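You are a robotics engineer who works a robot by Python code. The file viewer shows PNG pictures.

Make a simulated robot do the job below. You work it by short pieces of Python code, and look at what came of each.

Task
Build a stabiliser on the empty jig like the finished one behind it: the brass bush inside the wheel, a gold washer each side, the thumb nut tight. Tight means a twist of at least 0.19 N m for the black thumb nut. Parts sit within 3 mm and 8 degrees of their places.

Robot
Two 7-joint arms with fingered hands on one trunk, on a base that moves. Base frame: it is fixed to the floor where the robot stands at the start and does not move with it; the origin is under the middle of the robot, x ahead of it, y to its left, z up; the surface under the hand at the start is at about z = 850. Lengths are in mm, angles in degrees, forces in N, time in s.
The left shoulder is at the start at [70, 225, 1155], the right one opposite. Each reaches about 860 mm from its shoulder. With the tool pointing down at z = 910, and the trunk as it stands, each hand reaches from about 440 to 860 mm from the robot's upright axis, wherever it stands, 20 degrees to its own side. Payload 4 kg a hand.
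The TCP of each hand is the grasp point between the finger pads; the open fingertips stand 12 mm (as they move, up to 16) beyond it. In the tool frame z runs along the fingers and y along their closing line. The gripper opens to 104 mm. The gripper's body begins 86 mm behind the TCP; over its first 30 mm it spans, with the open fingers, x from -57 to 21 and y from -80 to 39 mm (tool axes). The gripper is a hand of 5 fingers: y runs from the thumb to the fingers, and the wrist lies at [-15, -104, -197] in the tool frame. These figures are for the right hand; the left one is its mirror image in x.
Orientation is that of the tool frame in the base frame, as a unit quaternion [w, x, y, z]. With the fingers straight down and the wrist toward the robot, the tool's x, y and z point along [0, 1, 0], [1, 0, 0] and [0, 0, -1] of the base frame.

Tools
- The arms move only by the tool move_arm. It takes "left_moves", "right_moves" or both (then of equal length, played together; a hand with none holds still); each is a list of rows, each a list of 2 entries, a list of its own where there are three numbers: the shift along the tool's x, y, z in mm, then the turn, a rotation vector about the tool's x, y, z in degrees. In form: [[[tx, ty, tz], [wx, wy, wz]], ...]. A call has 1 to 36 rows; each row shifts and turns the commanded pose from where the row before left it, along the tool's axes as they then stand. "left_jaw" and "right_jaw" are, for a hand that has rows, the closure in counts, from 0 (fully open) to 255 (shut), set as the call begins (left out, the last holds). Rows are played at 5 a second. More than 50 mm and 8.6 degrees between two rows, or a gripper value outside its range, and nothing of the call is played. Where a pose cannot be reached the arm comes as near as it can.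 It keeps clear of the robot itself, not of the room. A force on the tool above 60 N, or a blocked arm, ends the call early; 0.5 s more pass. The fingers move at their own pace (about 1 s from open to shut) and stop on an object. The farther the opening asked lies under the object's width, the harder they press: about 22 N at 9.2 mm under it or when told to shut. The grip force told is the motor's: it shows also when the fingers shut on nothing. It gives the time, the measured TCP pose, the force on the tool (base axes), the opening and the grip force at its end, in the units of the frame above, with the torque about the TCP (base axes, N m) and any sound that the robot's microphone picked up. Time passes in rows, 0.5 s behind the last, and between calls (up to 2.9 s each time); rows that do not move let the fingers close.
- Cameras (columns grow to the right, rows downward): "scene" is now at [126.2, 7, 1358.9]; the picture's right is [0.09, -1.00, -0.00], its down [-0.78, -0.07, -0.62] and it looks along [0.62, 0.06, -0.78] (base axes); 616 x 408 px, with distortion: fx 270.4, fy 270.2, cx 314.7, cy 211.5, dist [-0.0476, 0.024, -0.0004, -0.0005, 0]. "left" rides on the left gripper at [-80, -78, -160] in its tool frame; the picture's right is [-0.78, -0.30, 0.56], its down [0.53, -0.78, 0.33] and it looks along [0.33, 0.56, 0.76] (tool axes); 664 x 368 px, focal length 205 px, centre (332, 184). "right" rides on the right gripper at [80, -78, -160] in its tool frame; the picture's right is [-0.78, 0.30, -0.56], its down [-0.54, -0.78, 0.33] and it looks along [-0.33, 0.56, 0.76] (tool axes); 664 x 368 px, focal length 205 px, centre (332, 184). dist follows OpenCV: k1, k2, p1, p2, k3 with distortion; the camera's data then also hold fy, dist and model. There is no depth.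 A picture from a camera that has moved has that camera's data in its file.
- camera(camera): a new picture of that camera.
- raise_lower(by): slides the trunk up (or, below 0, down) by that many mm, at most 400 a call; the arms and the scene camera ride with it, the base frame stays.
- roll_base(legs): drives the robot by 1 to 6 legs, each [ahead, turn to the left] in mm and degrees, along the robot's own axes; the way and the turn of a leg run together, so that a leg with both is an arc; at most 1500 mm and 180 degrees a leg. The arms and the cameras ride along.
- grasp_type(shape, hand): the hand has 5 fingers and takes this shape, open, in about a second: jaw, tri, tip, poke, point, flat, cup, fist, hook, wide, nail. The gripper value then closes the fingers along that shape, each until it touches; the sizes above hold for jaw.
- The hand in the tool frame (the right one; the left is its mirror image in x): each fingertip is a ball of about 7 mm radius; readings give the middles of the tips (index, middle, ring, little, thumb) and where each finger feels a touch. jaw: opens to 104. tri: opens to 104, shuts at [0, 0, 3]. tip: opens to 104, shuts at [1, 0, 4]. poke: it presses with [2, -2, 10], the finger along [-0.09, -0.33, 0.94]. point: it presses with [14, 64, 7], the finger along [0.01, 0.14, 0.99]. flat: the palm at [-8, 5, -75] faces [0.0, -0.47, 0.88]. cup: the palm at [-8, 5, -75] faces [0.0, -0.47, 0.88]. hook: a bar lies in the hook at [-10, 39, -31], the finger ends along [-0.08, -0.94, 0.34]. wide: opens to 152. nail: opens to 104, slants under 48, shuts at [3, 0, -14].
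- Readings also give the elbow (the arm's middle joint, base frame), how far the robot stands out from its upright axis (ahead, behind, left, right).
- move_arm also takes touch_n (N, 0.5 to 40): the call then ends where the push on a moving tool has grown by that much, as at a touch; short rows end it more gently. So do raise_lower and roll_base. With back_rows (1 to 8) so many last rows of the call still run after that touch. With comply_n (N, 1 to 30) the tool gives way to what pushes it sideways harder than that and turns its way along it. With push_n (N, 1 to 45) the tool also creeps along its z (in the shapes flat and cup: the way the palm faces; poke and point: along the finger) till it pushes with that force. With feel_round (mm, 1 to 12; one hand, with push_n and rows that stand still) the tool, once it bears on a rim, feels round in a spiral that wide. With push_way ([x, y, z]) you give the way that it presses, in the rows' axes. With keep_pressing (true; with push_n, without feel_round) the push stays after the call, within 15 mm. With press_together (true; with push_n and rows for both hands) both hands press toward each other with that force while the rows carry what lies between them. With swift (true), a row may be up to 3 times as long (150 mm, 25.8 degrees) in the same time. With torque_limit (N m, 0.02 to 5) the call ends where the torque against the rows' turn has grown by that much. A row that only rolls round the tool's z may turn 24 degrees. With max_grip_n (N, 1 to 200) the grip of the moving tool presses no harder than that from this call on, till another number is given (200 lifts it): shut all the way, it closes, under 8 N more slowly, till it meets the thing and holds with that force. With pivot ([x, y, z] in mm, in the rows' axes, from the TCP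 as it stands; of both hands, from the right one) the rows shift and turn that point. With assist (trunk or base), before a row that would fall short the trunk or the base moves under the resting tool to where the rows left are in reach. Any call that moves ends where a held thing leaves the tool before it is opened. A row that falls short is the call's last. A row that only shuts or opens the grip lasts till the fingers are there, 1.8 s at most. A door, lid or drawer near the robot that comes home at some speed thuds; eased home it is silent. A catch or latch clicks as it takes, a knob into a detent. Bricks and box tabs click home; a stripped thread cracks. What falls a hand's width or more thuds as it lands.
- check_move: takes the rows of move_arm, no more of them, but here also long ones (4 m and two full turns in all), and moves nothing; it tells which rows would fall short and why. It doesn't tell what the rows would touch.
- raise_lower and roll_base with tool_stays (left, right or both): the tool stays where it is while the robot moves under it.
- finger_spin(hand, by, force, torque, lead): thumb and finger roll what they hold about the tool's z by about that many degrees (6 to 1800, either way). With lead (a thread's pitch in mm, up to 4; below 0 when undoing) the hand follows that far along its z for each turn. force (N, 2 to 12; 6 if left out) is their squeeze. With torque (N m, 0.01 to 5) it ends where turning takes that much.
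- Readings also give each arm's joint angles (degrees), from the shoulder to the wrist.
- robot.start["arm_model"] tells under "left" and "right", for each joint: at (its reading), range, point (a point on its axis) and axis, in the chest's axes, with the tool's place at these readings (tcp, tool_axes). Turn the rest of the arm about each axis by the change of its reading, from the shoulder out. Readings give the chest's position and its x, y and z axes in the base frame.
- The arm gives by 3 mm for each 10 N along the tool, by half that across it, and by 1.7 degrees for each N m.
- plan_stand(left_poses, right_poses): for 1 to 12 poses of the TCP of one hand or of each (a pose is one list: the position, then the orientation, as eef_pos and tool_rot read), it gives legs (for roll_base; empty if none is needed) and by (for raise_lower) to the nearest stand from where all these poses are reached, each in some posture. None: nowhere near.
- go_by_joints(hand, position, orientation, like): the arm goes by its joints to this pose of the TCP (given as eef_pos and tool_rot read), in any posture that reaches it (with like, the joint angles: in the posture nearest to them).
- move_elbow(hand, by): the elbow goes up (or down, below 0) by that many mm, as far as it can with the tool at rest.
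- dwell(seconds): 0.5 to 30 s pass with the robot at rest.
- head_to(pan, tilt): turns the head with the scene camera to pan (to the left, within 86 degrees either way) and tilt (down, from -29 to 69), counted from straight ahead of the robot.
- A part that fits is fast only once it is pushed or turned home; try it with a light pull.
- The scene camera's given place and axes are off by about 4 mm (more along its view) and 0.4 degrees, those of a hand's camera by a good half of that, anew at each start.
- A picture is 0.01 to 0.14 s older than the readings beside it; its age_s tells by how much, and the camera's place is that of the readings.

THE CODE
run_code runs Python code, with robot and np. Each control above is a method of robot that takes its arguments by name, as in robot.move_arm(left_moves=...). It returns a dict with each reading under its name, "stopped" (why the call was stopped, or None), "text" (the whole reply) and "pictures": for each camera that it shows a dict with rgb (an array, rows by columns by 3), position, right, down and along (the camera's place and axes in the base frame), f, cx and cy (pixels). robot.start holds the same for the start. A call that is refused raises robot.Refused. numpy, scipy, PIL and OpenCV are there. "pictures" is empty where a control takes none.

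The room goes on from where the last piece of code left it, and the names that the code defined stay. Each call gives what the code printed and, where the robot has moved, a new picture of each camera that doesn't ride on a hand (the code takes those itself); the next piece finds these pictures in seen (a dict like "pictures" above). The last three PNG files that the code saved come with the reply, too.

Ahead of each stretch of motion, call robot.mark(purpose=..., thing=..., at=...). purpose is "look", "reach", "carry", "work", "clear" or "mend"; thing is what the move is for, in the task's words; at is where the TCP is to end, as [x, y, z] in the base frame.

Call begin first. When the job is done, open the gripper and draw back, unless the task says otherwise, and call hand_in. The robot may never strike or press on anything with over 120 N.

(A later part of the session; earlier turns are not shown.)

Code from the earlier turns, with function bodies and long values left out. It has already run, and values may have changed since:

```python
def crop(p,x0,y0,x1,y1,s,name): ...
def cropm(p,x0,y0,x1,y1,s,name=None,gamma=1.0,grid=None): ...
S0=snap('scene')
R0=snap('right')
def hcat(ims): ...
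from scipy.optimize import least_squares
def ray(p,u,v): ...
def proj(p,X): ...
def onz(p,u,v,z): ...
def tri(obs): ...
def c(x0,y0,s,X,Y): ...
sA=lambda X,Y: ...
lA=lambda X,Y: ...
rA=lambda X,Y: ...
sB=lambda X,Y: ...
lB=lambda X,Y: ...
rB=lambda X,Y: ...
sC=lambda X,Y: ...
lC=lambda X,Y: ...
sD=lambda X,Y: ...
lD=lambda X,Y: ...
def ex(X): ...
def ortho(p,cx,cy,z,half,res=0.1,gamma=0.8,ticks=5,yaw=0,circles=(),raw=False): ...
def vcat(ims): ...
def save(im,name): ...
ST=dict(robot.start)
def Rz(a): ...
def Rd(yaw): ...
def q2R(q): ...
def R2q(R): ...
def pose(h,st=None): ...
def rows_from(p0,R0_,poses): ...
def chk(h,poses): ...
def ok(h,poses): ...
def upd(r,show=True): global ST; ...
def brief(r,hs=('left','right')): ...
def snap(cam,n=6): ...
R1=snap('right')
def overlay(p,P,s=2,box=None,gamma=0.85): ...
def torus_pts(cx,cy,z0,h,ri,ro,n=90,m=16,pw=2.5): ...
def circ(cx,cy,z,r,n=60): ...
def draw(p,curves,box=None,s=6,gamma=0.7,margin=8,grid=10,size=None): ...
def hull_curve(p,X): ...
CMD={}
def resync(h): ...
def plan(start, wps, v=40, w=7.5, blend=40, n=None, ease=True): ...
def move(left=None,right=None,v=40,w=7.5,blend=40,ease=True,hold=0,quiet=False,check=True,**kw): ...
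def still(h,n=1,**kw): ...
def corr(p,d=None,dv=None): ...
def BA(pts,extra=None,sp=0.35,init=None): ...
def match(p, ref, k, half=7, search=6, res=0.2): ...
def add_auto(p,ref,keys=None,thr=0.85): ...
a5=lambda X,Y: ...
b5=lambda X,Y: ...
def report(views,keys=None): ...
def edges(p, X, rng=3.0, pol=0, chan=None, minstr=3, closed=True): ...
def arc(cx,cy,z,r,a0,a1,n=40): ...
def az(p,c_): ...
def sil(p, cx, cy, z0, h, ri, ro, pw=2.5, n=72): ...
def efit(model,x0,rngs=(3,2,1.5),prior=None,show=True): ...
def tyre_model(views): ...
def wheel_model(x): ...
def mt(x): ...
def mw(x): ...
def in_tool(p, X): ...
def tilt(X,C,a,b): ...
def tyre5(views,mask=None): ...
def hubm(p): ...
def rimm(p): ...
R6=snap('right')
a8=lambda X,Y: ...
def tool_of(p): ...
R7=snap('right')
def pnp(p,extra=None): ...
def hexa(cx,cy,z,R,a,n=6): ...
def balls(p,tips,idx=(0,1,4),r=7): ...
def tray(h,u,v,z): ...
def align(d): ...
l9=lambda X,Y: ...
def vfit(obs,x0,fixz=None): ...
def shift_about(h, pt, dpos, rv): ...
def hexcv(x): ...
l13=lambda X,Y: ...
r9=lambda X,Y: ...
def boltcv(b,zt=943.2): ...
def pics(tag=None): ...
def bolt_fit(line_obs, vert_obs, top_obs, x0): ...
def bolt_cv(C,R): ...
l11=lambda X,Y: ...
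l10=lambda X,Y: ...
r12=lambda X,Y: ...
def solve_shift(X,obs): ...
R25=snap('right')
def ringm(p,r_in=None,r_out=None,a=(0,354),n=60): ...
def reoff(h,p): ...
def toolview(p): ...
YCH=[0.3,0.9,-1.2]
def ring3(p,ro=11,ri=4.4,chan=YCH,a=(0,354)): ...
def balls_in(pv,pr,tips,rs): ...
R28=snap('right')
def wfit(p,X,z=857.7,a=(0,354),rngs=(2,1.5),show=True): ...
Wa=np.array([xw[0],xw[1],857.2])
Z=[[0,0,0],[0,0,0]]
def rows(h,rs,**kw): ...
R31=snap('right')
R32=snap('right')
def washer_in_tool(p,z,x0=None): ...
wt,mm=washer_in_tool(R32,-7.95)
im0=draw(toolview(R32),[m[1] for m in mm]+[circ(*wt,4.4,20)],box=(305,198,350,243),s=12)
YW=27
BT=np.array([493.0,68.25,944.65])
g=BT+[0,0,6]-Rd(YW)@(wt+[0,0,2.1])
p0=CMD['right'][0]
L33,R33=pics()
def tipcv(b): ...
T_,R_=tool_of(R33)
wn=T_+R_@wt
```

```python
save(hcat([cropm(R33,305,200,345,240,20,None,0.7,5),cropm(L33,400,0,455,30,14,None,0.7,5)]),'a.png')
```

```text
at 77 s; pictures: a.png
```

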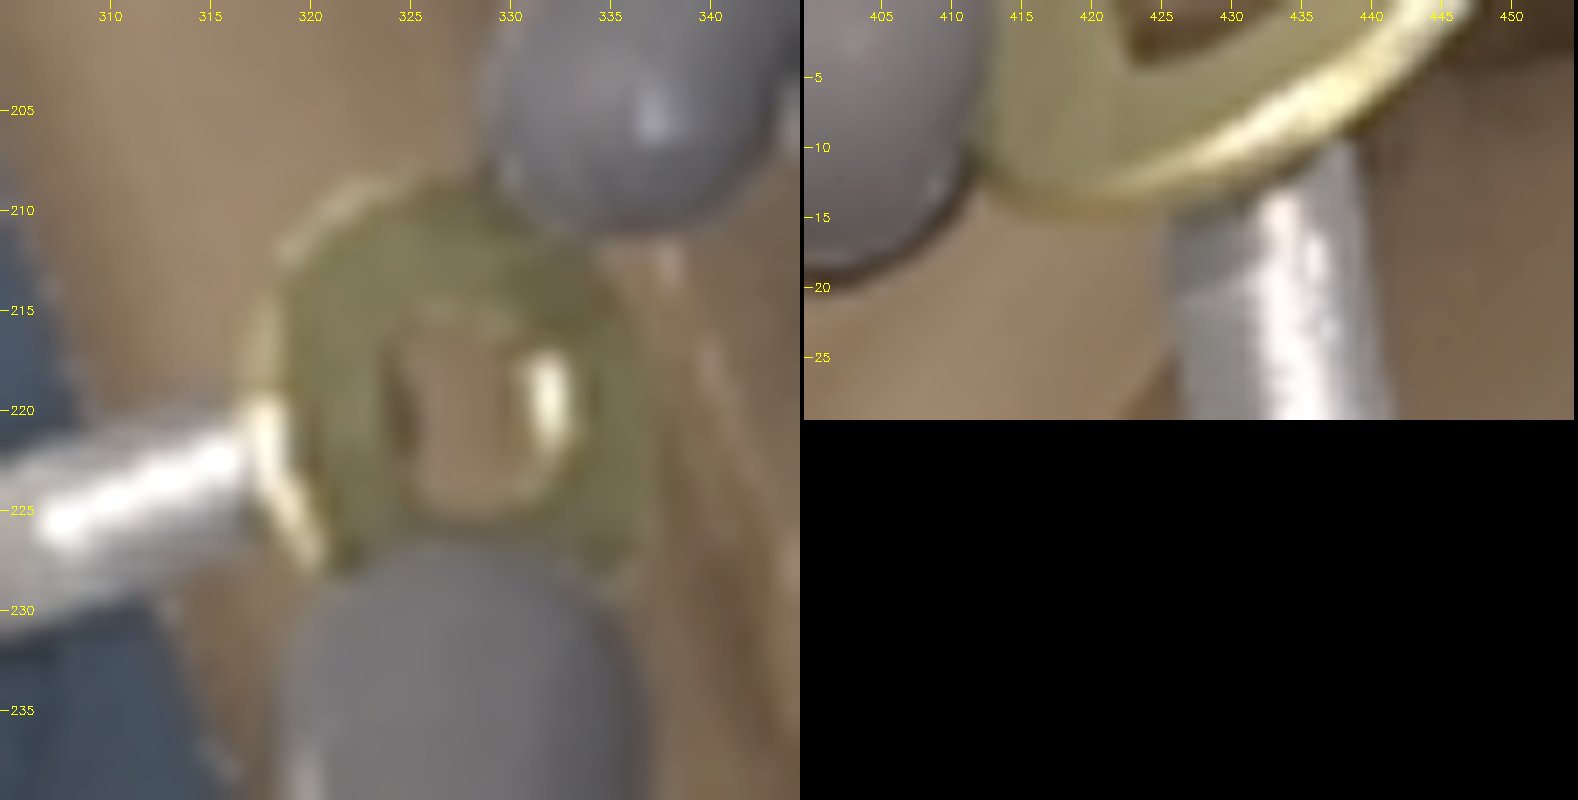

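```python
def ring_click(obs,x0,prior=None,names=None):
    # obs: ((p,u,v), radius, dz); x: centre of top face, tilt x, tilt y
    def f(x):
        C=np.array(x[:3]); r=[]
        for (p,u,v),rad,dz in obs:
            uv=proj(corr(p),tilt(circ(C[0],C[1],C[2]+dz,rad,240),C,x[3],x[4])); d=uv-[u,v]; k=np.linalg.norm(d,axis=1).argmin()
            t=uv[(k+1)%240]-uv[k-1]; t/=np.linalg.norm(t); r.append(d[k,0]*t[1]-d[k,1]*t[0])
        if prior: r+=list(prior(x))
        return np.array(r)
    s=least_squares(f,x0,loss='soft_l1',f_scale=0.5); print(np.round(s.x,2).tolist(),np.round(s.fun,1)); return s.x
r20=lambda X,Y:(R33,)+c(305,200,20,X,Y); l14=lambda X,Y:(L33,)+c(400,0,14,X-804,Y)
obs=[(r20(*q),11,-2) for q in [(243,350),(243,420),(262,500),(295,565),(275,245),(330,190)]]+[(r20(*q),11,0) for q in [(635,290),(657,380),(660,460),(640,560),(450,175)]]
obs+=[(r20(*q),4.5,0) for q in [(385,380),(395,340),(440,305),(510,315),(560,365),(572,430),(550,495),(490,520),(420,495)]]
obs+=[(l14(*q),11,-2) for q in [(1030,215),(1100,222),(1180,212),(1260,178),(1340,138),(1410,85),(1468,15)]]+[(l14(*q),4.5,0) for q in [(1132,65),(1160,64),(1220,35),(1270,3),(1115,5)]]
xw=ring_click(obs,[*wn,0,0],prior=lambda x:[x[3]/8,x[4]/8])
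C=xw[:3]; cv=[tilt(circ(*C,11,40),C,xw[3],xw[4]),tilt(circ(C[0],C[1],C[2]-2,11,40),C,xw[3],xw[4]),tilt(circ(*C,4.5,20),C,xw[3],xw[4])]+[circ(BT[0],BT[1],z,4,20) for z in (943.1,930,888)]
print('in tool',in_tool(R33,C))
save(hcat([draw(R33,cv,box=(285,200,345,245),s=14),draw(L33,cv,box=(400,0,460,50),s=12)]),'a.png')
```

```text
[494.02, 66.42, 951.34, 2.4, -4.7] [-0.3 -0.5 -0.6 -0.6  0.5  0.7 -0.1 -0.6 -0.6 -0.  -0.3  0.   0.4  0.5  0.5  0.8  0.9  1.1  0.5  0.2 -0.9 -0.3  0.3  0.2  0.5  0.5  0.2  0.2  0.2 -0.5 -0.5
 -0.7  0.3 -0.6]
in tool [ 3.27 -0.85 -7.1 ]
at 77 s; pictures: a.png
```

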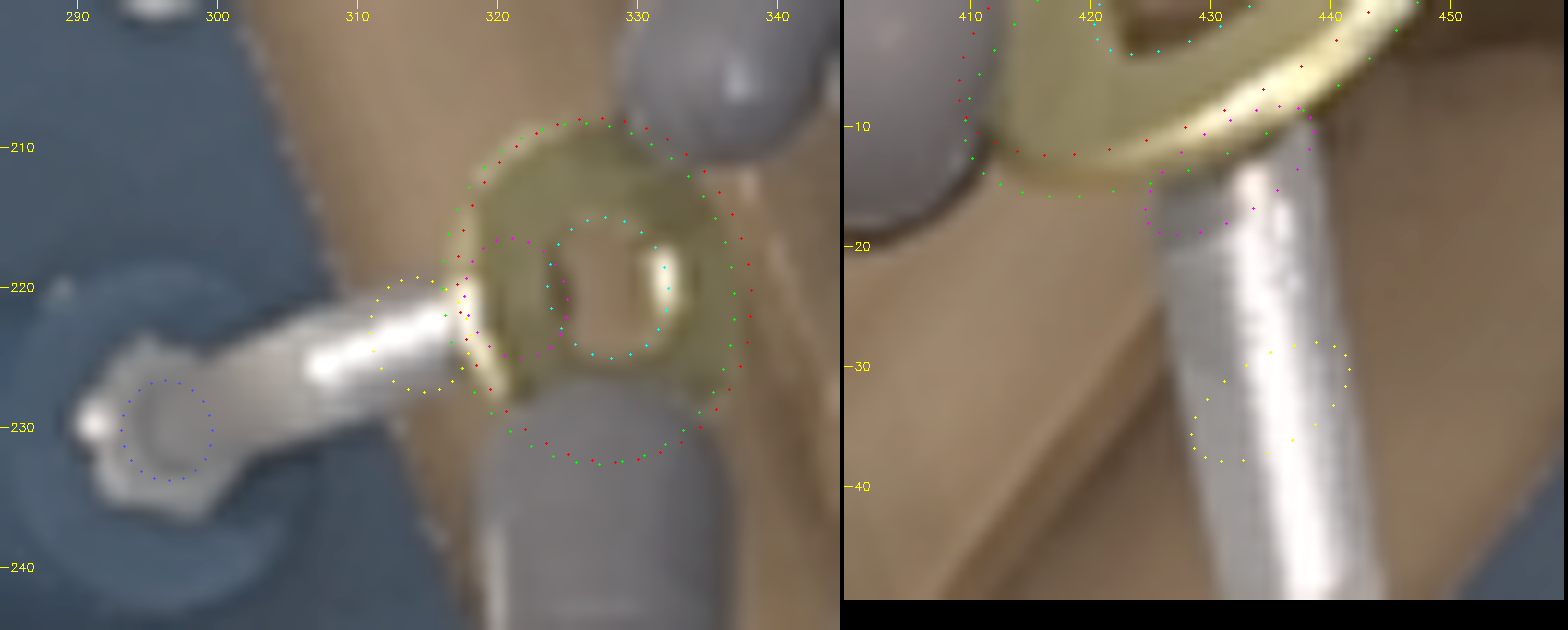

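```python
p0,Rr=CMD['right']
move(right=[(p0+[-1.2,1.7,-3.7],Rr)],v=2.2,ease=False,hold=1)
L34,R34=pics()
C=np.array([492.8,68.1,947.6]); cv=[circ(*C,10.8,40),circ(C[0],C[1],C[2]-2,10.8,40),circ(*C,4.7,20)]+[circ(492.8,68.1,z,4,20) for z in (930,)]
save(hcat([draw(R34,cv,box=(305,200,345,240),s=18),draw(L34,cv,box=(400,0,460,45),s=13)]),'a.png')
```

```text
stopped: None
t: 78.2 | right joints allow a turn about the tool's z of: [110.0, -30.0]
right pos [493.6  65.2 941.6] rot [ 0.    0.33 27.07] F [0.1, -0.3, 0.0] T [-0.06, -0.03, -0.03] w 14.2 gf 4.9 nail
   tips [[3.2, 13.8, -12.5], [-8.8, -3.0, -56.3], [-25.0, -5.5, -63.0], [-36.6, -6.1, -67.9], [1.8, -16.5, -13.9]] q [77.1, 14.6, -76.6, 93.8, -130.0, 76.4, -129.5]
    right_touch: [[0.4, 9.7, -8.4], -, -, -, [0.6, -12.1, -7.3]]
   meas-cmd [-0.84 -1.52  0.5 ]
jig s1 0.99 [ 1. -2.  0.]; jig s2 0.99 [ 1.  -1.8  0. ]; jig s4 1.0 [ 1.2 -1.   0. ]; br hole1 0.99 [ 0.4 -1.8  0. ]; 
pnp n 4 [-1.08, 2.16, 0.7, -0.02, 0.04, 0.0] rms px 0.13
jig s1 0.99 [0.4 0.4 0. ]; jig s2 0.99 [0.2 0.4 0. ]; jig s4 0.99 [0.4 0.4 0. ]; 
pnp n 3 [-0.24, -0.29, 0.02, -0.01, 0.01, -0.02] rms px 0.05
at 78 s; pictures: scene, a.png
```

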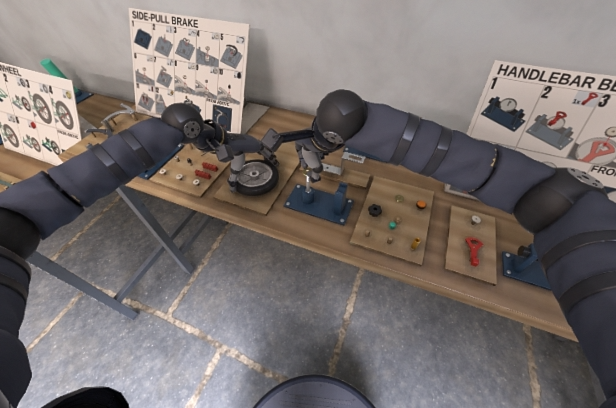

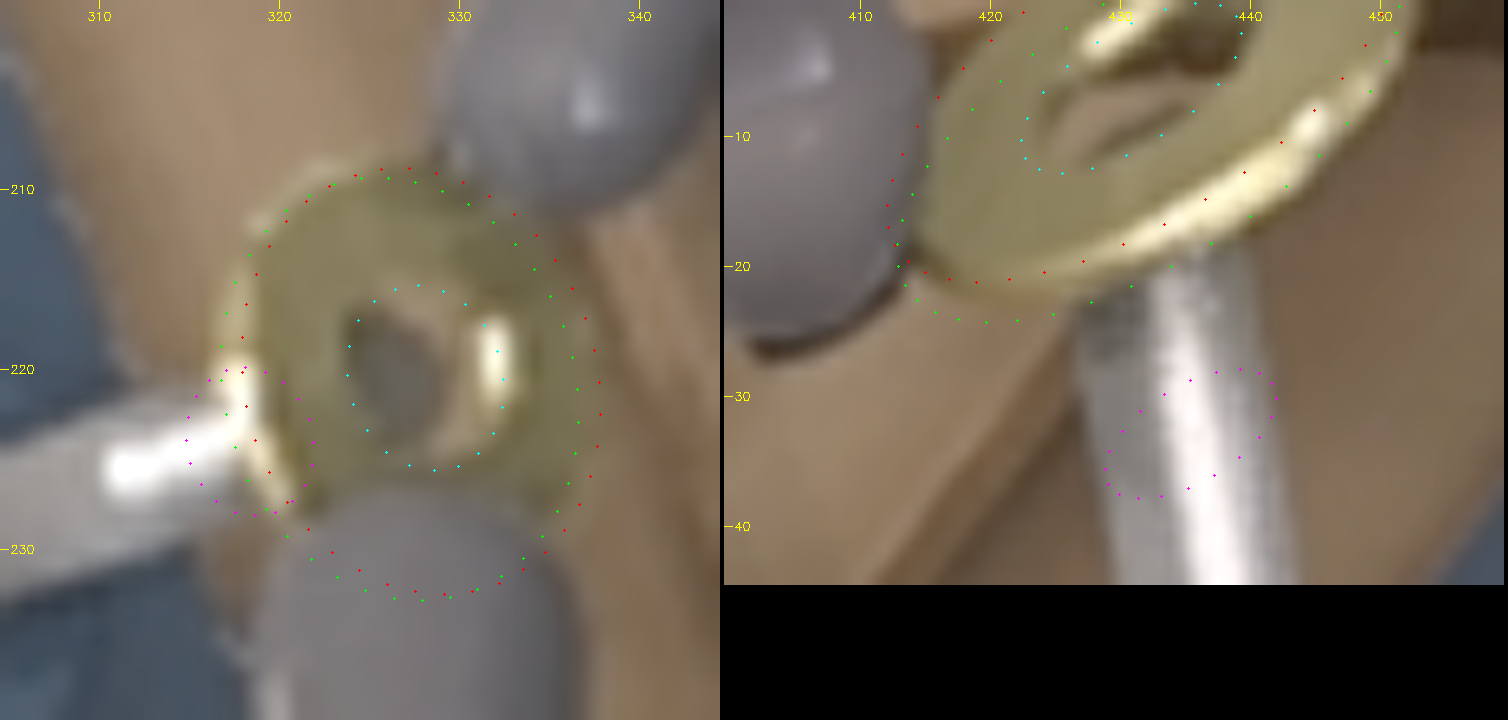

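```python
p0,Rr=CMD['right']
move(right=[(p0+[0.1,0.1,-10],Rr)],v=2.0,ease=False,touch_n=2)
L35,R35=pics()
cv=[circ(492.8,68.1,z,4,20) for z in (888,915,943.1)]
save(hcat([draw(R35,cv,box=(290,195,365,250),s=11),draw(L35,cv,box=(400,0,465,90),s=9)]),'a.png')
```

```text
stopped: None
t: 79.9 | right joints allow a turn about the tool's z of: [110.0, -30.0]
right pos [493.8  64.2 931.6] rot [ 0.08  0.25 27.07] F [-0.6, -0.1, -0.4] T [-0.02, 0.0, 0.01] w 15.8 gf 2.8 nail
   tips [[3.1, 14.8, -13.7], [-9.6, -3.2, -54.7], [-25.4, -6.1, -61.9], [-36.6, -6.1, -67.9], [3.5, -15.4, -14.7]] q [76.2, 14.7, -77.3, 93.6, -131.0, 75.5, -129.3]
    right_touch: [[2.9, 10.7, -8.2], -, -, -, [1.3, -12.1, -8.1]]
   meas-cmd [-0.74 -2.62  0.5 ]
jig s1 0.99 [1.  0.4 0. ]; jig s2 0.99 [0.6 0.6 0. ]; jig s4 0.99 [0.8 1.  0. ]; br hole1 0.99 [0.4 0.6 0. ]; 
pnp n 4 [-0.66, -0.26, 0.29, -0.04, 0.03, -0.01] rms px 0.13
jig s1 0.99 [-1.8  0.2  0. ]; jig s2 0.99 [-1.6  0.4  0. ]; jig s4 0.99 [-1.4  0.6  0. ]; 
pnp n 3 [1.12, -0.26, 0.43, -0.01, -0.05, -0.0] rms px 0.08
at 80 s; pictures: scene, a.png
```

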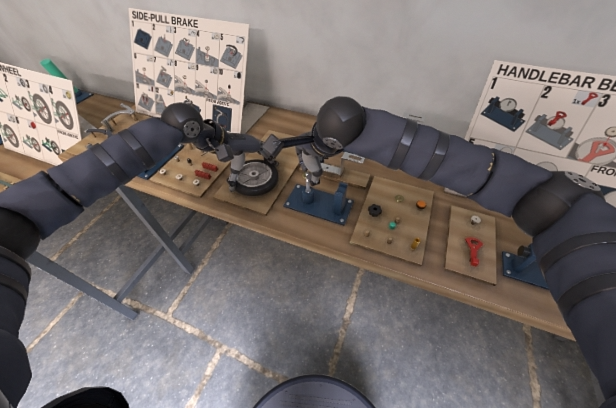

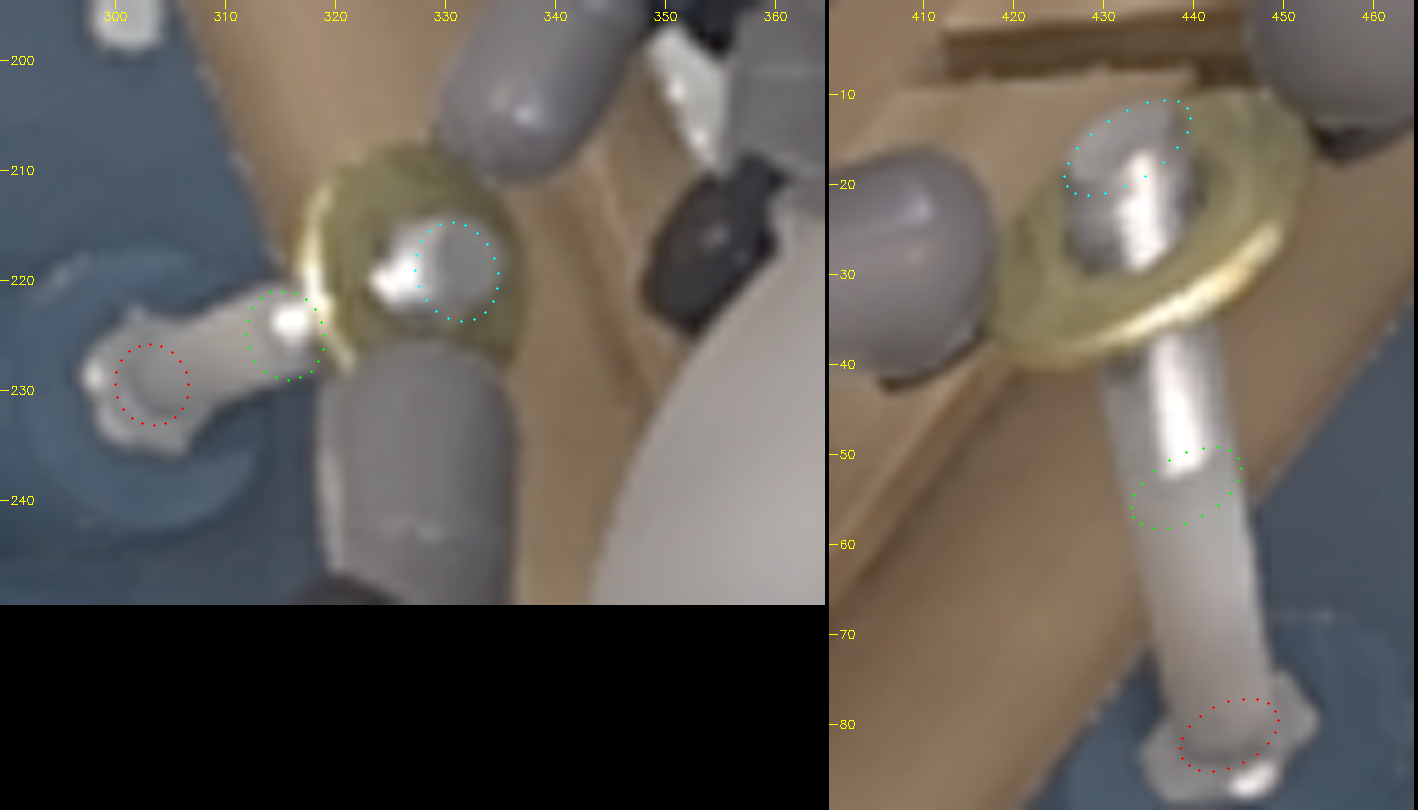

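```python
print([tray('right',353.5,217,z) for z in (-25,-30,-35,-40)])
p0,Rr=CMD['right']
move(right=[(p0+[0,0,-13],Rr)],v=3.3,ease=False,touch_n=2)
robot.mark(purpose='clear',thing='gold washer',at=(CMD['right'][0]+[0,0,50]).tolist())
r=still('right',2,right_jaw=170)
L36,R36=pics()
cv=[circ(492.8,68.1,z,4,20) for z in (915,943.1)]+[circ(492.8,68.1,890,11,30)]
save(hcat([draw(R36,cv,box=(285,195,365,250),s=10),draw(L36,cv,box=(400,0,475,100),s=9)]),'a.png')
```

```text
[array([-10.4 ,   5.53, -25.  ]), array([ -7.08,   2.47, -30.  ]), array([ -3.76,  -0.59, -35.  ]), array([ -0.44,  -3.66, -40.  ])]
stopped: None
t: 81.0 | right joints allow a turn about the tool's z of: [110.0, -30.0]
right pos [492.8  65.8 920.5] rot [ 0.    0.33 27.07] F [-0.1, 0.6, -0.2] T [0.01, 0.03, -0.01] w 15.9 gf 2.6 nail
   tips [[3.1, 14.8, -13.7], [-9.3, -3.5, -53.3], [-25.2, -5.6, -60.3], [-36.2, -7.8, -67.7], [3.5, -15.4, -14.7]] q [75.2, 14.7, -78.2, 93.4, -132.0, 74.4, -129.0]
    right_touch: [[3.4, 9.1, -7.7], -, -, -, [1.5, -10.4, -8.3]]
   meas-cmd [-1.74 -1.02  2.4 ]
stopped: None
t: 82.6 | right joints allow a turn about the tool's z of: [110.0, -30.0]
right pos [493.2  65.8 921. ] rot [ 0.08  0.25 27.07] F [0.5, -0.2, 0.8] T [-0.01, 0.04, -0.01] w 34.0 gf 0.1 nail
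   tips [[2.6, 23.9, -14.5], [-8.9, -3.9, -46.8], [-25.1, -6.0, -57.0], [-37.9, -7.6, -63.1], [2.6, -25.2, -14.6]] q [75.3, 14.7, -78.1, 93.4, -132.0, 74.4, -128.9]
    right_mean force: [-0.07, -0.04, -0.12]
jig s1 0.99 [1.  0.2 0. ]; jig s2 0.99 [0.6 0.6 0. ]; jig s4 1.0 [0.8 0.8 0. ]; br hole1 0.99 [0.4 0.4 0. ]; 
pnp n 4 [-0.66, -0.21, 0.25, -0.03, 0.03, -0.01] rms px 0.14
jig s1 0.99 [0. 0. 0.]; jig s2 0.99 [0.  0.2 0. ]; jig s4 0.99 [0.4 0.8 0. ]; 
pnp n 3 [-0.36, -0.17, 0.68, -0.02, 0.01, -0.01] rms px 0.15
at 83 s; pictures: scene, a.png
```

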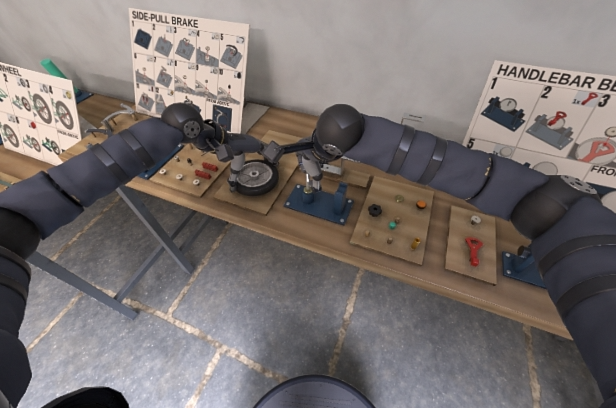

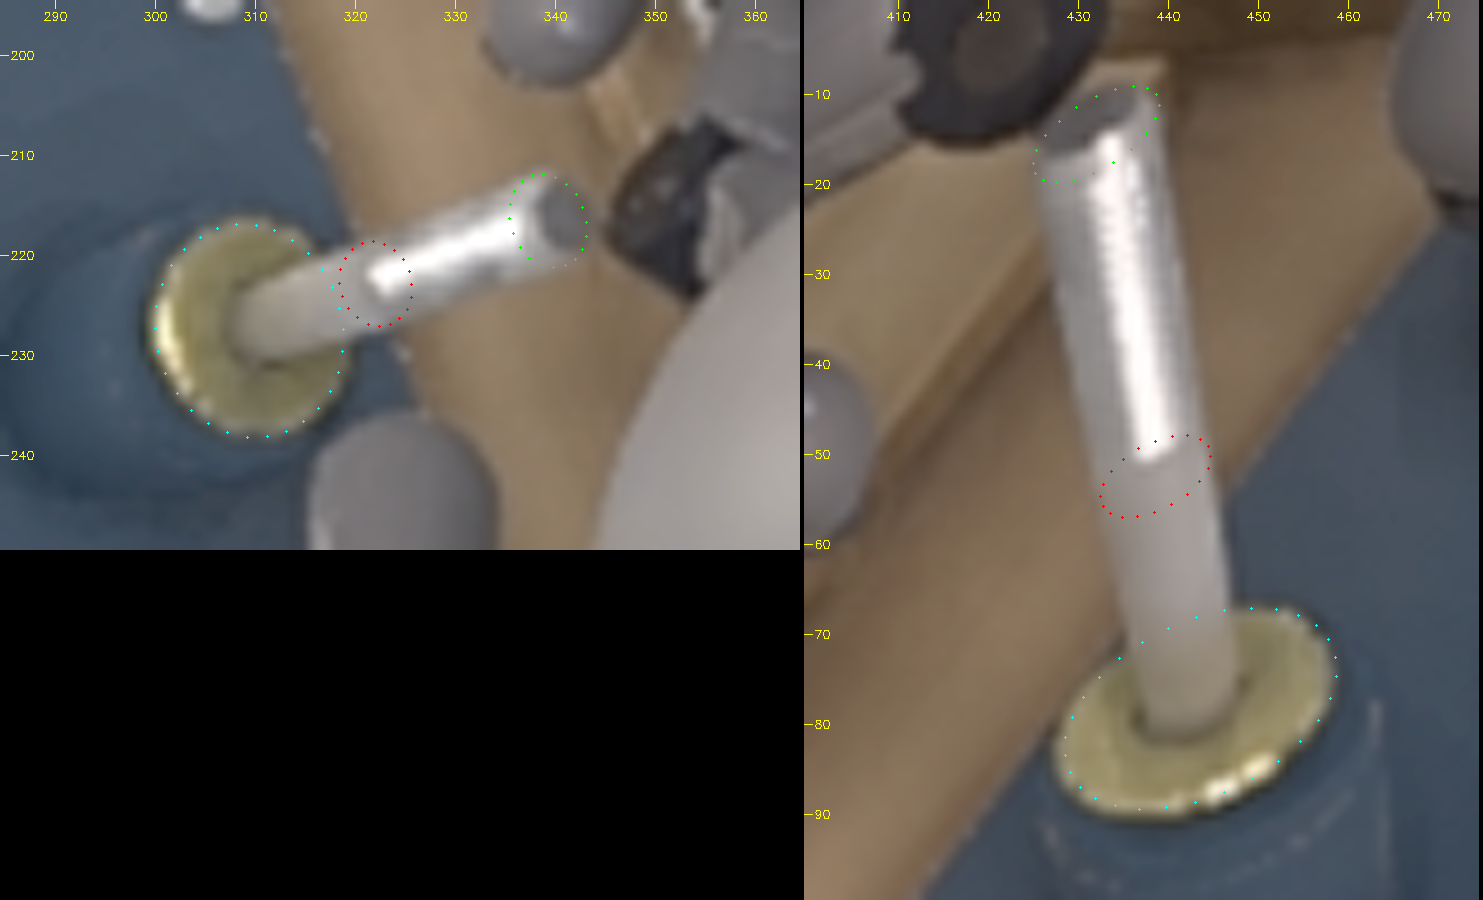

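```python
BCH=[0.9,0.3,-1.3]
def cyl_edges(p,cx,cy,z0,z1,r,n=14):
    a=np.radians(az(p,(cx,cy))); nrm=np.array([-np.sin(a),np.cos(a),0]); zz=np.linspace(z0,z1,n)
    return [np.array([cx,cy,0])+s*r*nrm+np.outer(zz,[0,0,1]) for s in (1,-1)]
def bush_m(views):
    def m(x):
        cx,cy,z0,z1,ro=x[:5]; out=[]
        for p in views:
            a=az(p,(cx,cy)); C=np.array([cx,cy,(z0+z1)/2])
            for e in cyl_edges(p,cx,cy,z0+2,z1-2,ro): out.append((p,e,-1,BCH,1.5,C))
            out.append((p,arc(cx,cy,z1,ro,a-70,a+70,16),-1,BCH,1.5,np.array([cx,cy,z1])))
            out.append((p,arc(cx,cy,z0,ro,a+115,a+245,16),-1,BCH,1.5,np.array([cx,cy,z0])))
        return out
    return m
BV=[R6,R25,R28,R0,R1,S0]
xbu=efit(bush_m(BV),[373.2,-167.7,866,893,5.8],rngs=(2.5,1.5))
save(hcat([draw(p_,[m[1] for m in bush_m([p_])(xbu)]+[circ(xbu[0],xbu[1],xbu[3],4.3,20)],size=480,margin=6,grid=5) for p_ in (R6,R25,R28)]),'a.png')
cropm(R25,335,35,450,125,11,'b.png',0.7,10)
```

```text
fit [373.26, -167.87, 867.8, 893.06, 5.65] rms 0.42 n [14, 14, 16, 16, 14, 14, 16, 16, 14, 14, 16, 16, 14, 14, 16, 16, 14, 14, 16, 16, 14, 14, 16, 16]
at 83 s; pictures: a.png, b.png
```

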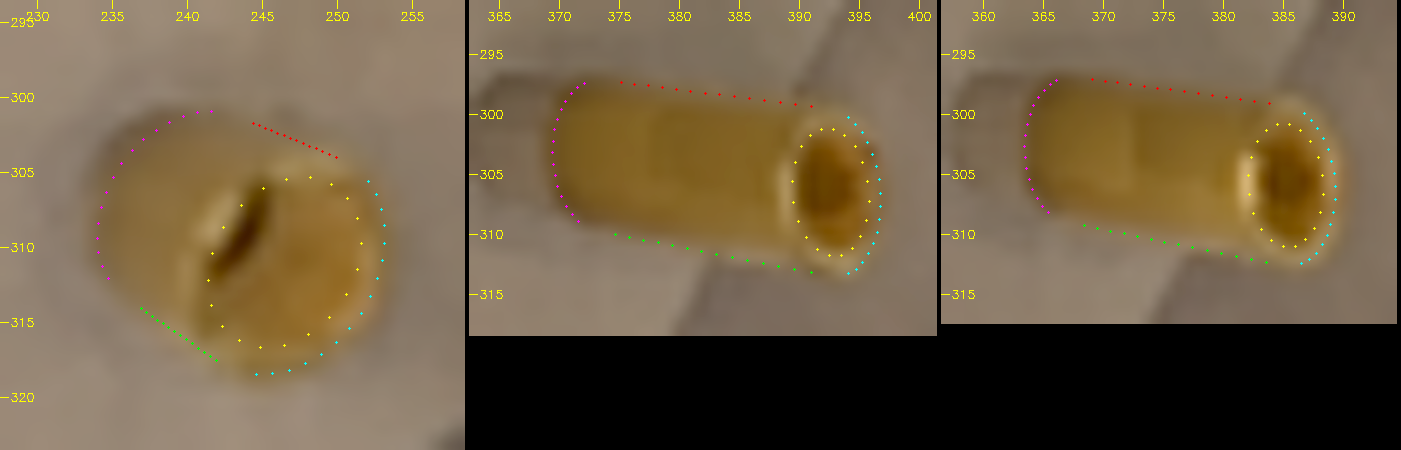

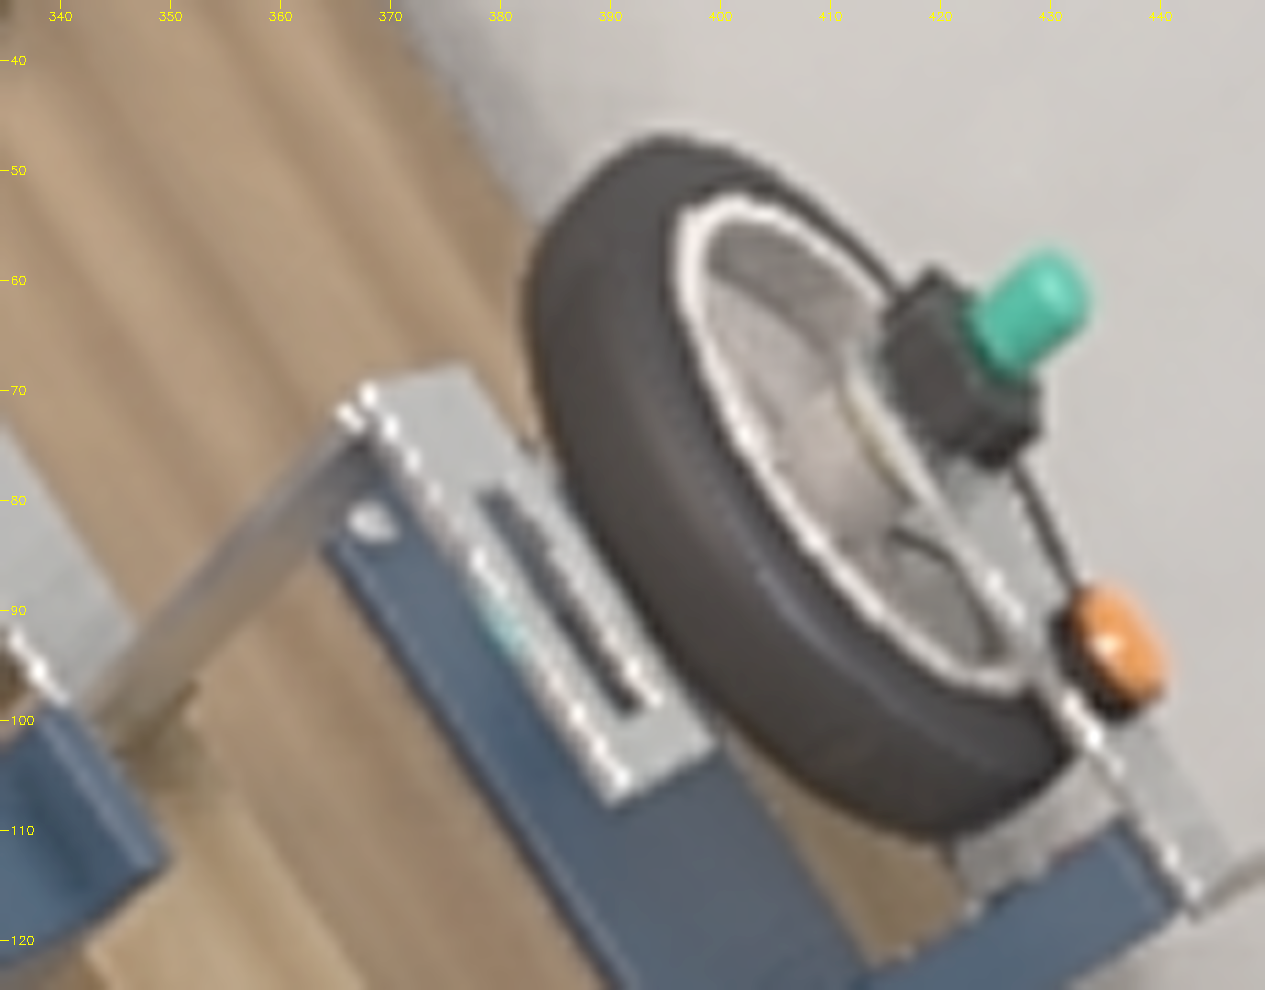

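```python
reoff('right',R36)
p0,Rr=CMD['right']
BU=np.array([373.25,-167.85,886.0]); YU=22
PIN=np.array([0.8,-1.3,3.3])
gb=BU-Rd(YU)@PIN
robot.mark(purpose='reach',thing='brass bush',at=gb.tolist())
move(right=[(p0+[0,0,48],Rr),(np.array([400,-115,968.]),Rd(YU)),(gb+[0,0,50],Rd(YU))],v=30,blend=12)
r=upd(robot.grasp_type(shape='tip',hand='right'))
move(right=[(gb+[0,0,22],Rd(YU))],v=7,right_jaw=192)
R37=snap('right'); add_auto(R37,R7,keys=['jig s3','jig s4','jig s2','nut'],thr=0.85); pnp(R37)
xb37=efit(lambda x:bush_m([R37])([x[0],x[1],*xbu[2:]]),xbu[:2],rngs=(2.5,1.5))
print(tool_of(R37)[0],in_tool(R37,[*xb37,886]))
save(draw(R37,[m[1] for m in bush_m([R37])([*xb37,*xbu[2:]])]+balls(R37,ST['right_fingertips'],(0,4)),box=(285,185,365,260),s=10),'a.png')
```

```text
tool [494.49  66.37 919.63] reading [493.2  65.8 921. ] rot err [ 0.12  0.15 -0.07]
stopped: None
t: 86.1 | right joints allow a turn about the tool's z of: [320.0, -30.0]
right pos [ 373.5 -169.   939.8] rot [ 0.24  0.08 22.27] F [0.7, 0.3, 0.4] T [0.04, 0.0, 0.02] w 34.0 gf 0.1 nail
   tips [[2.6, 23.9, -14.5], [-8.9, -3.9, -46.8], [-25.1, -7.5, -55.7], [-37.4, -8.1, -62.2], [2.6, -25.2, -14.6]] q [68.0, 61.9, -68.9, 135.1, -124.2, 73.7, -129.2]
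   meas-cmd [-1.26 -0.9   0.5 ]
stopped: None
t: 88.8 | right joints allow a turn about the tool's z of: [310.0, -30.0]
right pos [ 374.3 -168.9  911.1] rot [ 0.08  0.08 22.27] F [-1.6, 0.6, 0.4] T [0.02, 0.04, 0.03] w 27.9 gf 1.8 tip
   tips [[-0.9, 17.5, 3.6], [-8.8, -4.3, -48.1], [-25.1, -7.5, -55.7], [-36.2, -7.9, -61.3], [-0.3, -23.8, 3.2]] q [64.3, 61.9, -70.9, 134.6, -129.3, 71.0, -128.6]
   meas-cmd [-0.46 -0.8  -0.2 ]
jig s3 0.97 [0.  0.2 0. ]; jig s4 0.98 [-0.2  0.2  0. ]; jig s2 0.96 [ 0.2 -0.4  0. ]; nut 0.93 [-0.4 -0.2  0. ]; 
pnp n 4 [-0.07, -0.14, 0.24, -0.0, -0.0, 0.03] rms px 0.17
fit [374.09, -167.71] rms 0.41 n [14, 14, 16, 16]
[ 375.77 -167.63  909.65] [ 0.46 -1.63 23.65]
at 89 s; pictures: scene, a.png
```

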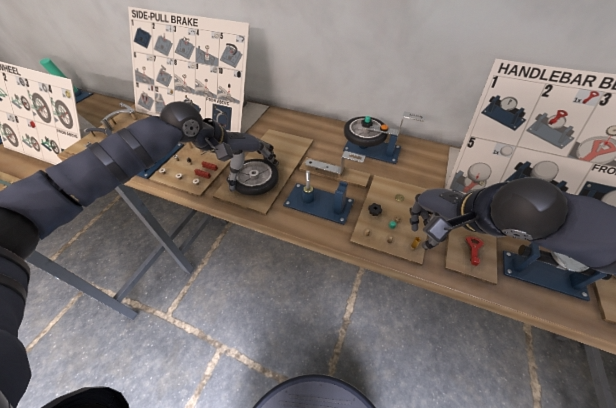

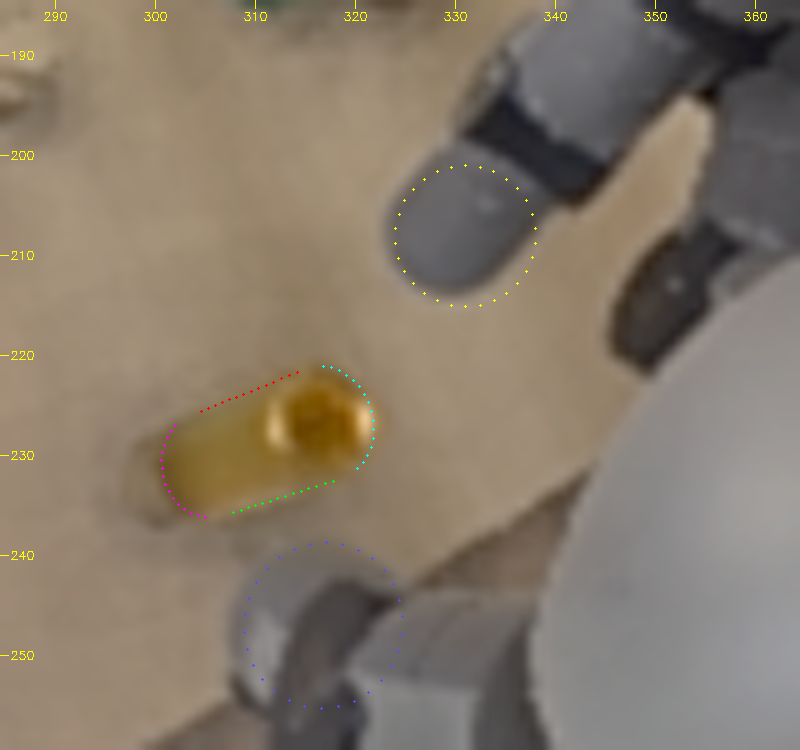

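```python
reoff('right',R37)
BU=np.array([373.7,-167.8,886.0]); gb=BU-Rd(YU)@np.array([0.6,-1.4,3.3])
move(right=[(gb,Rd(YU))],v=8)
r=still('right',2,right_jaw=255,max_grip_n=9)
R38=snap('right'); add_auto(R38,R37,keys=['jig s3','jig s4','jig s2','nut'],thr=0.85); pnp(R38)
ims=[draw(R38,[circ(BU[0],BU[1],xbu[3],5.7,24),circ(BU[0],BU[1],xbu[2],5.7,24)],box=(300,195,355,250),s=12)]
if ST['right_grip_force']>5 and 4<ST['right_grip_width']<13:
    robot.mark(purpose='carry',thing='brass bush onto the bolt',at=[493,68,918])
    move(right=[(gb+[0,0,14],Rd(YU))],v=7,ease=False)
    R39=snap('right'); ims.append(cropm(R39,300,195,355,250,12,None,0.7,10))
save(hcat(ims),'a.png')
```

```text
tool [ 375.77 -167.63  909.65] reading [ 374.3 -168.9  911.1] rot err [ 0.26 -0.01  0.3 ]
stopped: None
t: 90.1 | right joints allow a turn about the tool's z of: [310.0, -30.0]
right pos [ 373.5 -169.   891.4] rot [ 0.08  0.08 22.27] F [-0.1, -0.5, 0.4] T [0.03, -0.01, 0.01] w 26.3 gf 0.1 tip
   tips [[0.2, 18.8, 3.9], [-9.4, -3.4, -47.1], [-25.2, -7.1, -55.1], [-36.2, -7.9, -61.3], [0.3, -20.9, 3.5]] q [61.6, 62.0, -72.4, 133.8, -132.9, 68.7, -128.2]
   meas-cmd [-1.72 -1.17  2.1 ]
stopped: None
t: 92.0 | right joints allow a turn about the tool's z of: [310.0, -30.0]
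right pos [ 373.3 -168.8  891.4] rot [ 0.08  0.08 22.27] F [0.3, 0.4, -0.1] T [0.04, -0.02, 0.0] w 8.7 gf 8.8 tip
   tips [[0.5, 10.1, 4.2], [-7.6, -2.8, -54.3], [-24.8, -7.1, -61.4], [-35.9, -7.9, -67.8], [-0.1, -11.4, 3.3]] q [61.6, 62.0, -72.4, 133.8, -132.9, 68.7, -128.2]
    right_mean force: [-0.22, -0.02, 0.15]
    right_touch: [[1.5, 6.4, 3.3], -, -, -, [1.3, -4.6, 2.8]]
jig s3 0.99 [1.4 1.8 0. ]; jig s4 0.98 [0.2 1.  0. ]; nut 0.97 [0.4 1.  0. ]; 
pnp n 3 [-0.0, -0.7, -0.31, -0.03, 0.02, -0.03] rms px 0.24
stopped: None
t: 92.9 | right joints allow a turn about the tool's z of: [310.0, -30.0]
right pos [ 374.3 -168.1  905.8] rot [ 0.08  0.08 22.27] F [0.1, -0.3, -1.1] T [-0.01, -0.01, 0.0] w 8.7 gf 8.8 tip
   tips [[0.5, 10.1, 4.2], [-8.7, -1.9, -58.3], [-24.5, -5.4, -65.0], [-36.5, -4.8, -70.8], [-0.1, -11.4, 3.3]] q [63.4, 61.8, -71.2, 134.4, -130.4, 70.4, -128.4]
    right_touch: [[1.4, 5.6, 3.5], -, -, -, [1.4, -5.3, 3.1]]
   meas-cmd [-0.92 -0.27  2.5 ]
at 93 s; pictures: scene, a.png
```

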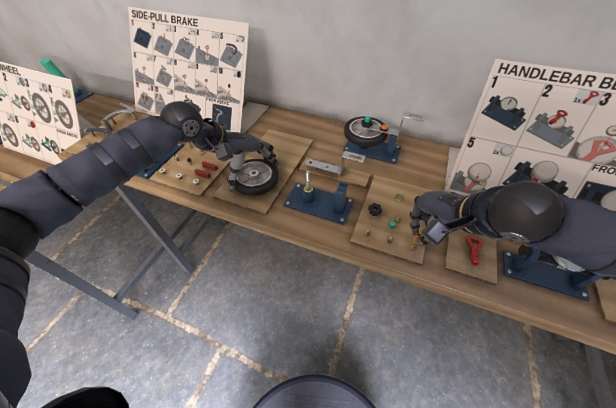

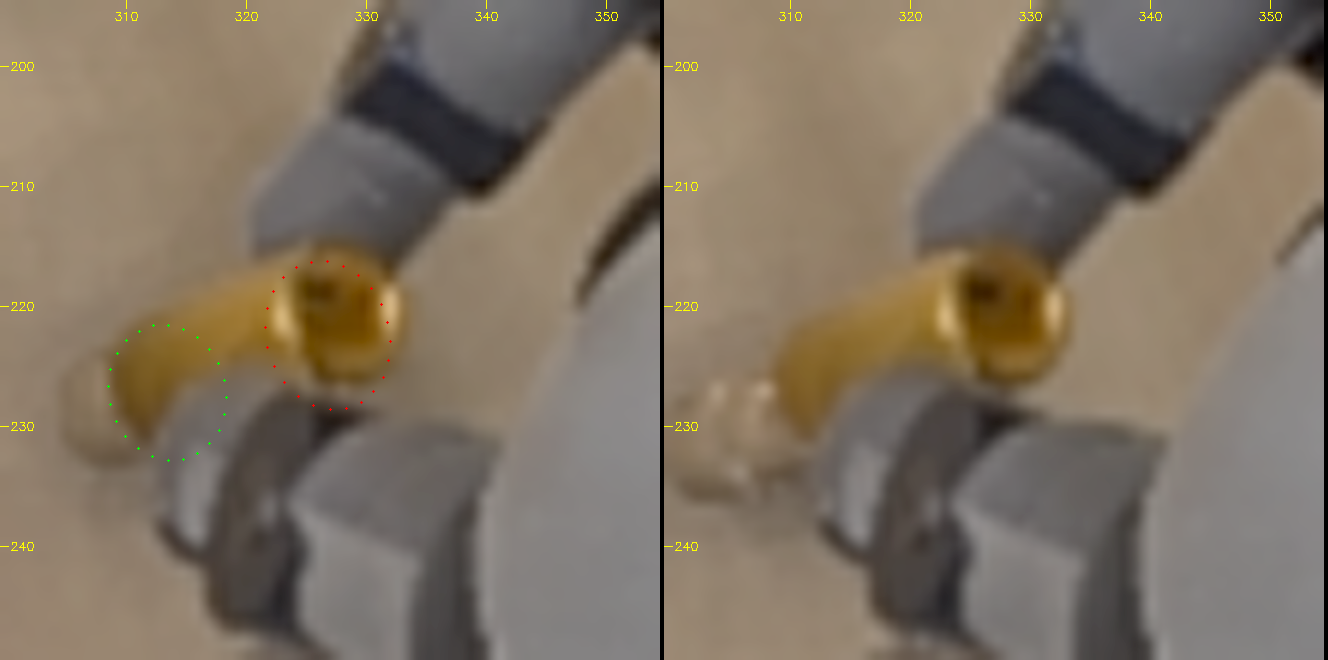

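```python
T39=toolview(R39)
def bush_tool(T,x0):
    def m(x):
        # top centre x,y at z=zt; bottom centre x,y
        A=np.array([x[0],x[1],ZT]); B=np.array([x[2],x[3],ZT+25.3]); o=corr(T)['position']; u=(B-A)/np.linalg.norm(B-A)
        n=np.cross(u,A-o); n/=np.linalg.norm(n); n*=np.sign(n[1]); s=np.linspace(0.3,0.95,14)
        return [(T,A+np.outer(s,B-A)+5.65*n,-1,BCH,1.2,(A+B)/2),(T,arc(*A,5.65,140,260,20),-1,BCH,1.2,A),(T,arc(*B,5.65,-50,30,14),-1,BCH,1.2,B),(T,arc(*A,5.65,80,130,10),-1,BCH,1.2,A),(T,arc(*A,5.65,260,290,8),-1,BCH,1.2,A)]
    x=efit(m,x0,rngs=(2,1.5)); return x,m(x)
ZT=-3.3
print(tray('right',327.7,220.7,ZT),tray('right',313.5,226,ZT+25.3))
xq,mm=bush_tool(T39,[1.3,0.3,1.3,0.3])
im0=draw(T39,[m[1] for m in mm],box=(303,205,343,240),s=12)
bb=np.array([xq[2],xq[3],ZT+25.3]); ax=bb-[xq[0],xq[1],ZT]
BT=np.array([492.8,68.15,944.65]); YU=27
Ru=Rd(YU)@align(ax*[0.7,0.7,1])
g=BT+[0,0,3.5]-Ru@bb+[0.5,0.5,-1]*np.array([1,1,0])
p0=CMD['right'][0]
move(right=[(np.array([p0[0]+12,p0[1]+20,975]),Rd(24)),(np.array([g[0],g[1],992]),Ru),(g,Ru)],v=28,blend=16)
L40,R40=pics()
T_,R_=tool_of(R40); bn=T_+R_@bb; print('bush bottom',bn)
cv=[circ(*bn,5.65,24),circ(BT[0],BT[1],943.1,4,20),circ(BT[0],BT[1],915,4,20)]
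save(hcat([im0,draw(R40,cv,box=(285,200,345,245),s=10),draw(L40,cv,box=(412,0,452,35),s=12)]),'a.png')
```

```text
[ 1.43  0.32 -3.3 ] [ 2.04 -0.44 22.  ]
fit [1.39, 0.77, 1.4, -0.86] rms 0.3 n [14, 20, 14, 10, 6]
stopped: None
t: 96.7 | right joints allow a turn about the tool's z of: [120.0, -30.0]
right pos [493.1  66.8 972.6] rot [ 0.41 -2.37 27.07] F [0.1, -0.2, 0.0] T [-0.02, 0.0, -0.04] w 8.8 gf 9.1 tip
   tips [[0.5, 10.1, 4.2], [-8.7, -1.9, -58.3], [-24.5, -5.4, -65.0], [-36.5, -4.8, -70.8], [1.4, -10.9, 3.3]] q [79.6, 15.0, -75.1, 96.1, -129.6, 78.0, -128.5]
    right_touch: [[0.1, 6.2, 2.2], -, -, -, [2.1, -5.3, 2.3]]
   meas-cmd [-0.72 -0.55  2.43]
jig s1 0.99 [ 1.6 -0.8  0. ]; jig s2 0.99 [ 1.4 -0.4  0. ]; jig s4 0.99 [ 1.2 -1.   0. ]; br hole1 0.98 [ 2.  -0.6  0. ]; br hole2 0.91 [ 1.6 -0.8  0. ]; 
pnp n 5 [-1.07, 0.12, -0.53, 0.02, 0.03, -0.0] rms px 0.1
jig s1 0.99 [-1.  -0.6  0. ]; jig s2 0.99 [-1.4 -0.4  0. ]; jig s4 0.98 [-1.2 -0.4  0. ]; 
pnp n 3 [0.95, 0.32, 0.06, 0.02, -0.04, 0.01] rms px 0.11
bush bottom [492.73  68.92 949.65]
at 97 s; pictures: scene, a.png
```

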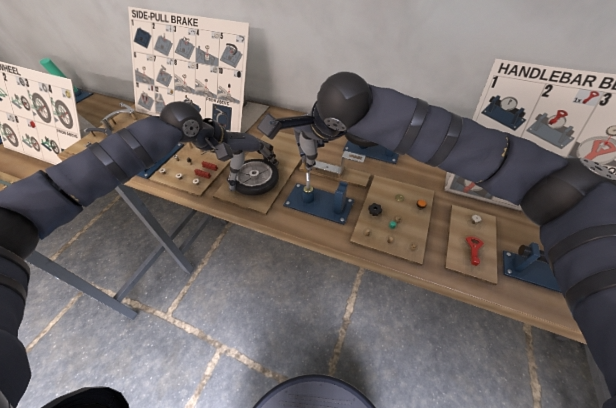

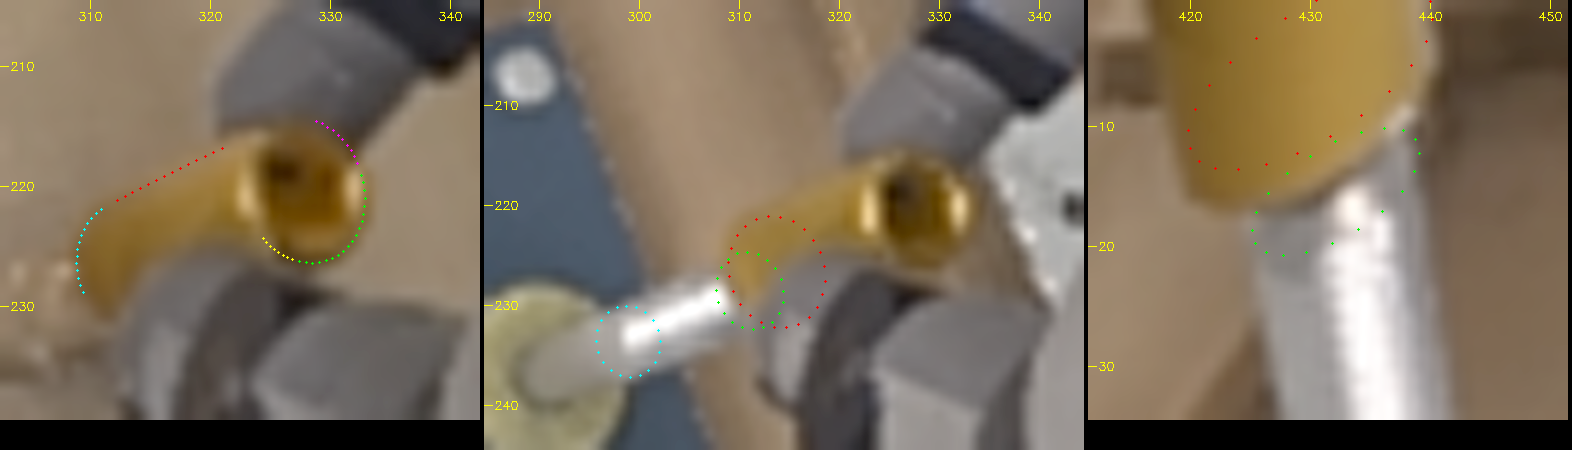

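```python
def bush_both(Lp,Rp,x0,ro=5.75):
    def m(x):
        B=np.array(x[:3]); A=B+np.array([x[3],x[4],25.3]); out=[]
        for p in (Lp,Rp):
            o=corr(p)['position']; u=(A-B)/np.linalg.norm(A-B); n=np.cross(u,B-o); n/=np.linalg.norm(n); a=az(p,B); s=np.linspace(0.03,0.3 if p is Lp else 0.7,12)
            C=(A+B)/2
            if p is Lp: out+=[(p,B+np.outer(s,A-B)+ro*n,-1,BCH,1.2,C),(p,B+np.outer(s,A-B)-ro*n,-1,BCH,1.2,C),(p,arc(*B,ro,a+105,a+255,24),-1,BCH,1.2,B)]
            else:
                n*=np.sign(n@tool_of(p)[1][:,1])
                out+=[(p,B+np.outer(s,A-B)+ro*n,-1,BCH,1.2,C),(p,arc(*B,ro,a+105,a+200,14),-1,BCH,1.2,B),(p,arc(*A,ro,a-70,a+60,20),-1,BCH,1.2,A)]
        return out
    x=efit(m,x0,rngs=(4,2,1.5),prior=lambda x:[x[3]/2,x[4]/2]); return x,m(x)
xq,mm=bush_both(L40,R40,[493.5,68.9,947.8,0,0])
save(hcat([draw(R40,[m[1] for m in mm if m[0] is R40],box=(295,205,340,240),s=16),draw(L40,[m[1] for m in mm if m[0] is L40]+[circ(BT[0],BT[1],z,4,20) for z in (943.1,930)],box=(412,0,452,45),s=16)]),'a.png')
```

```text
fit [492.94, 69.16, 948.18, 1.59, -0.5] rms 0.37 n [11, 0, 24, 12, 14, 20]
at 97 s; pictures: a.png
```

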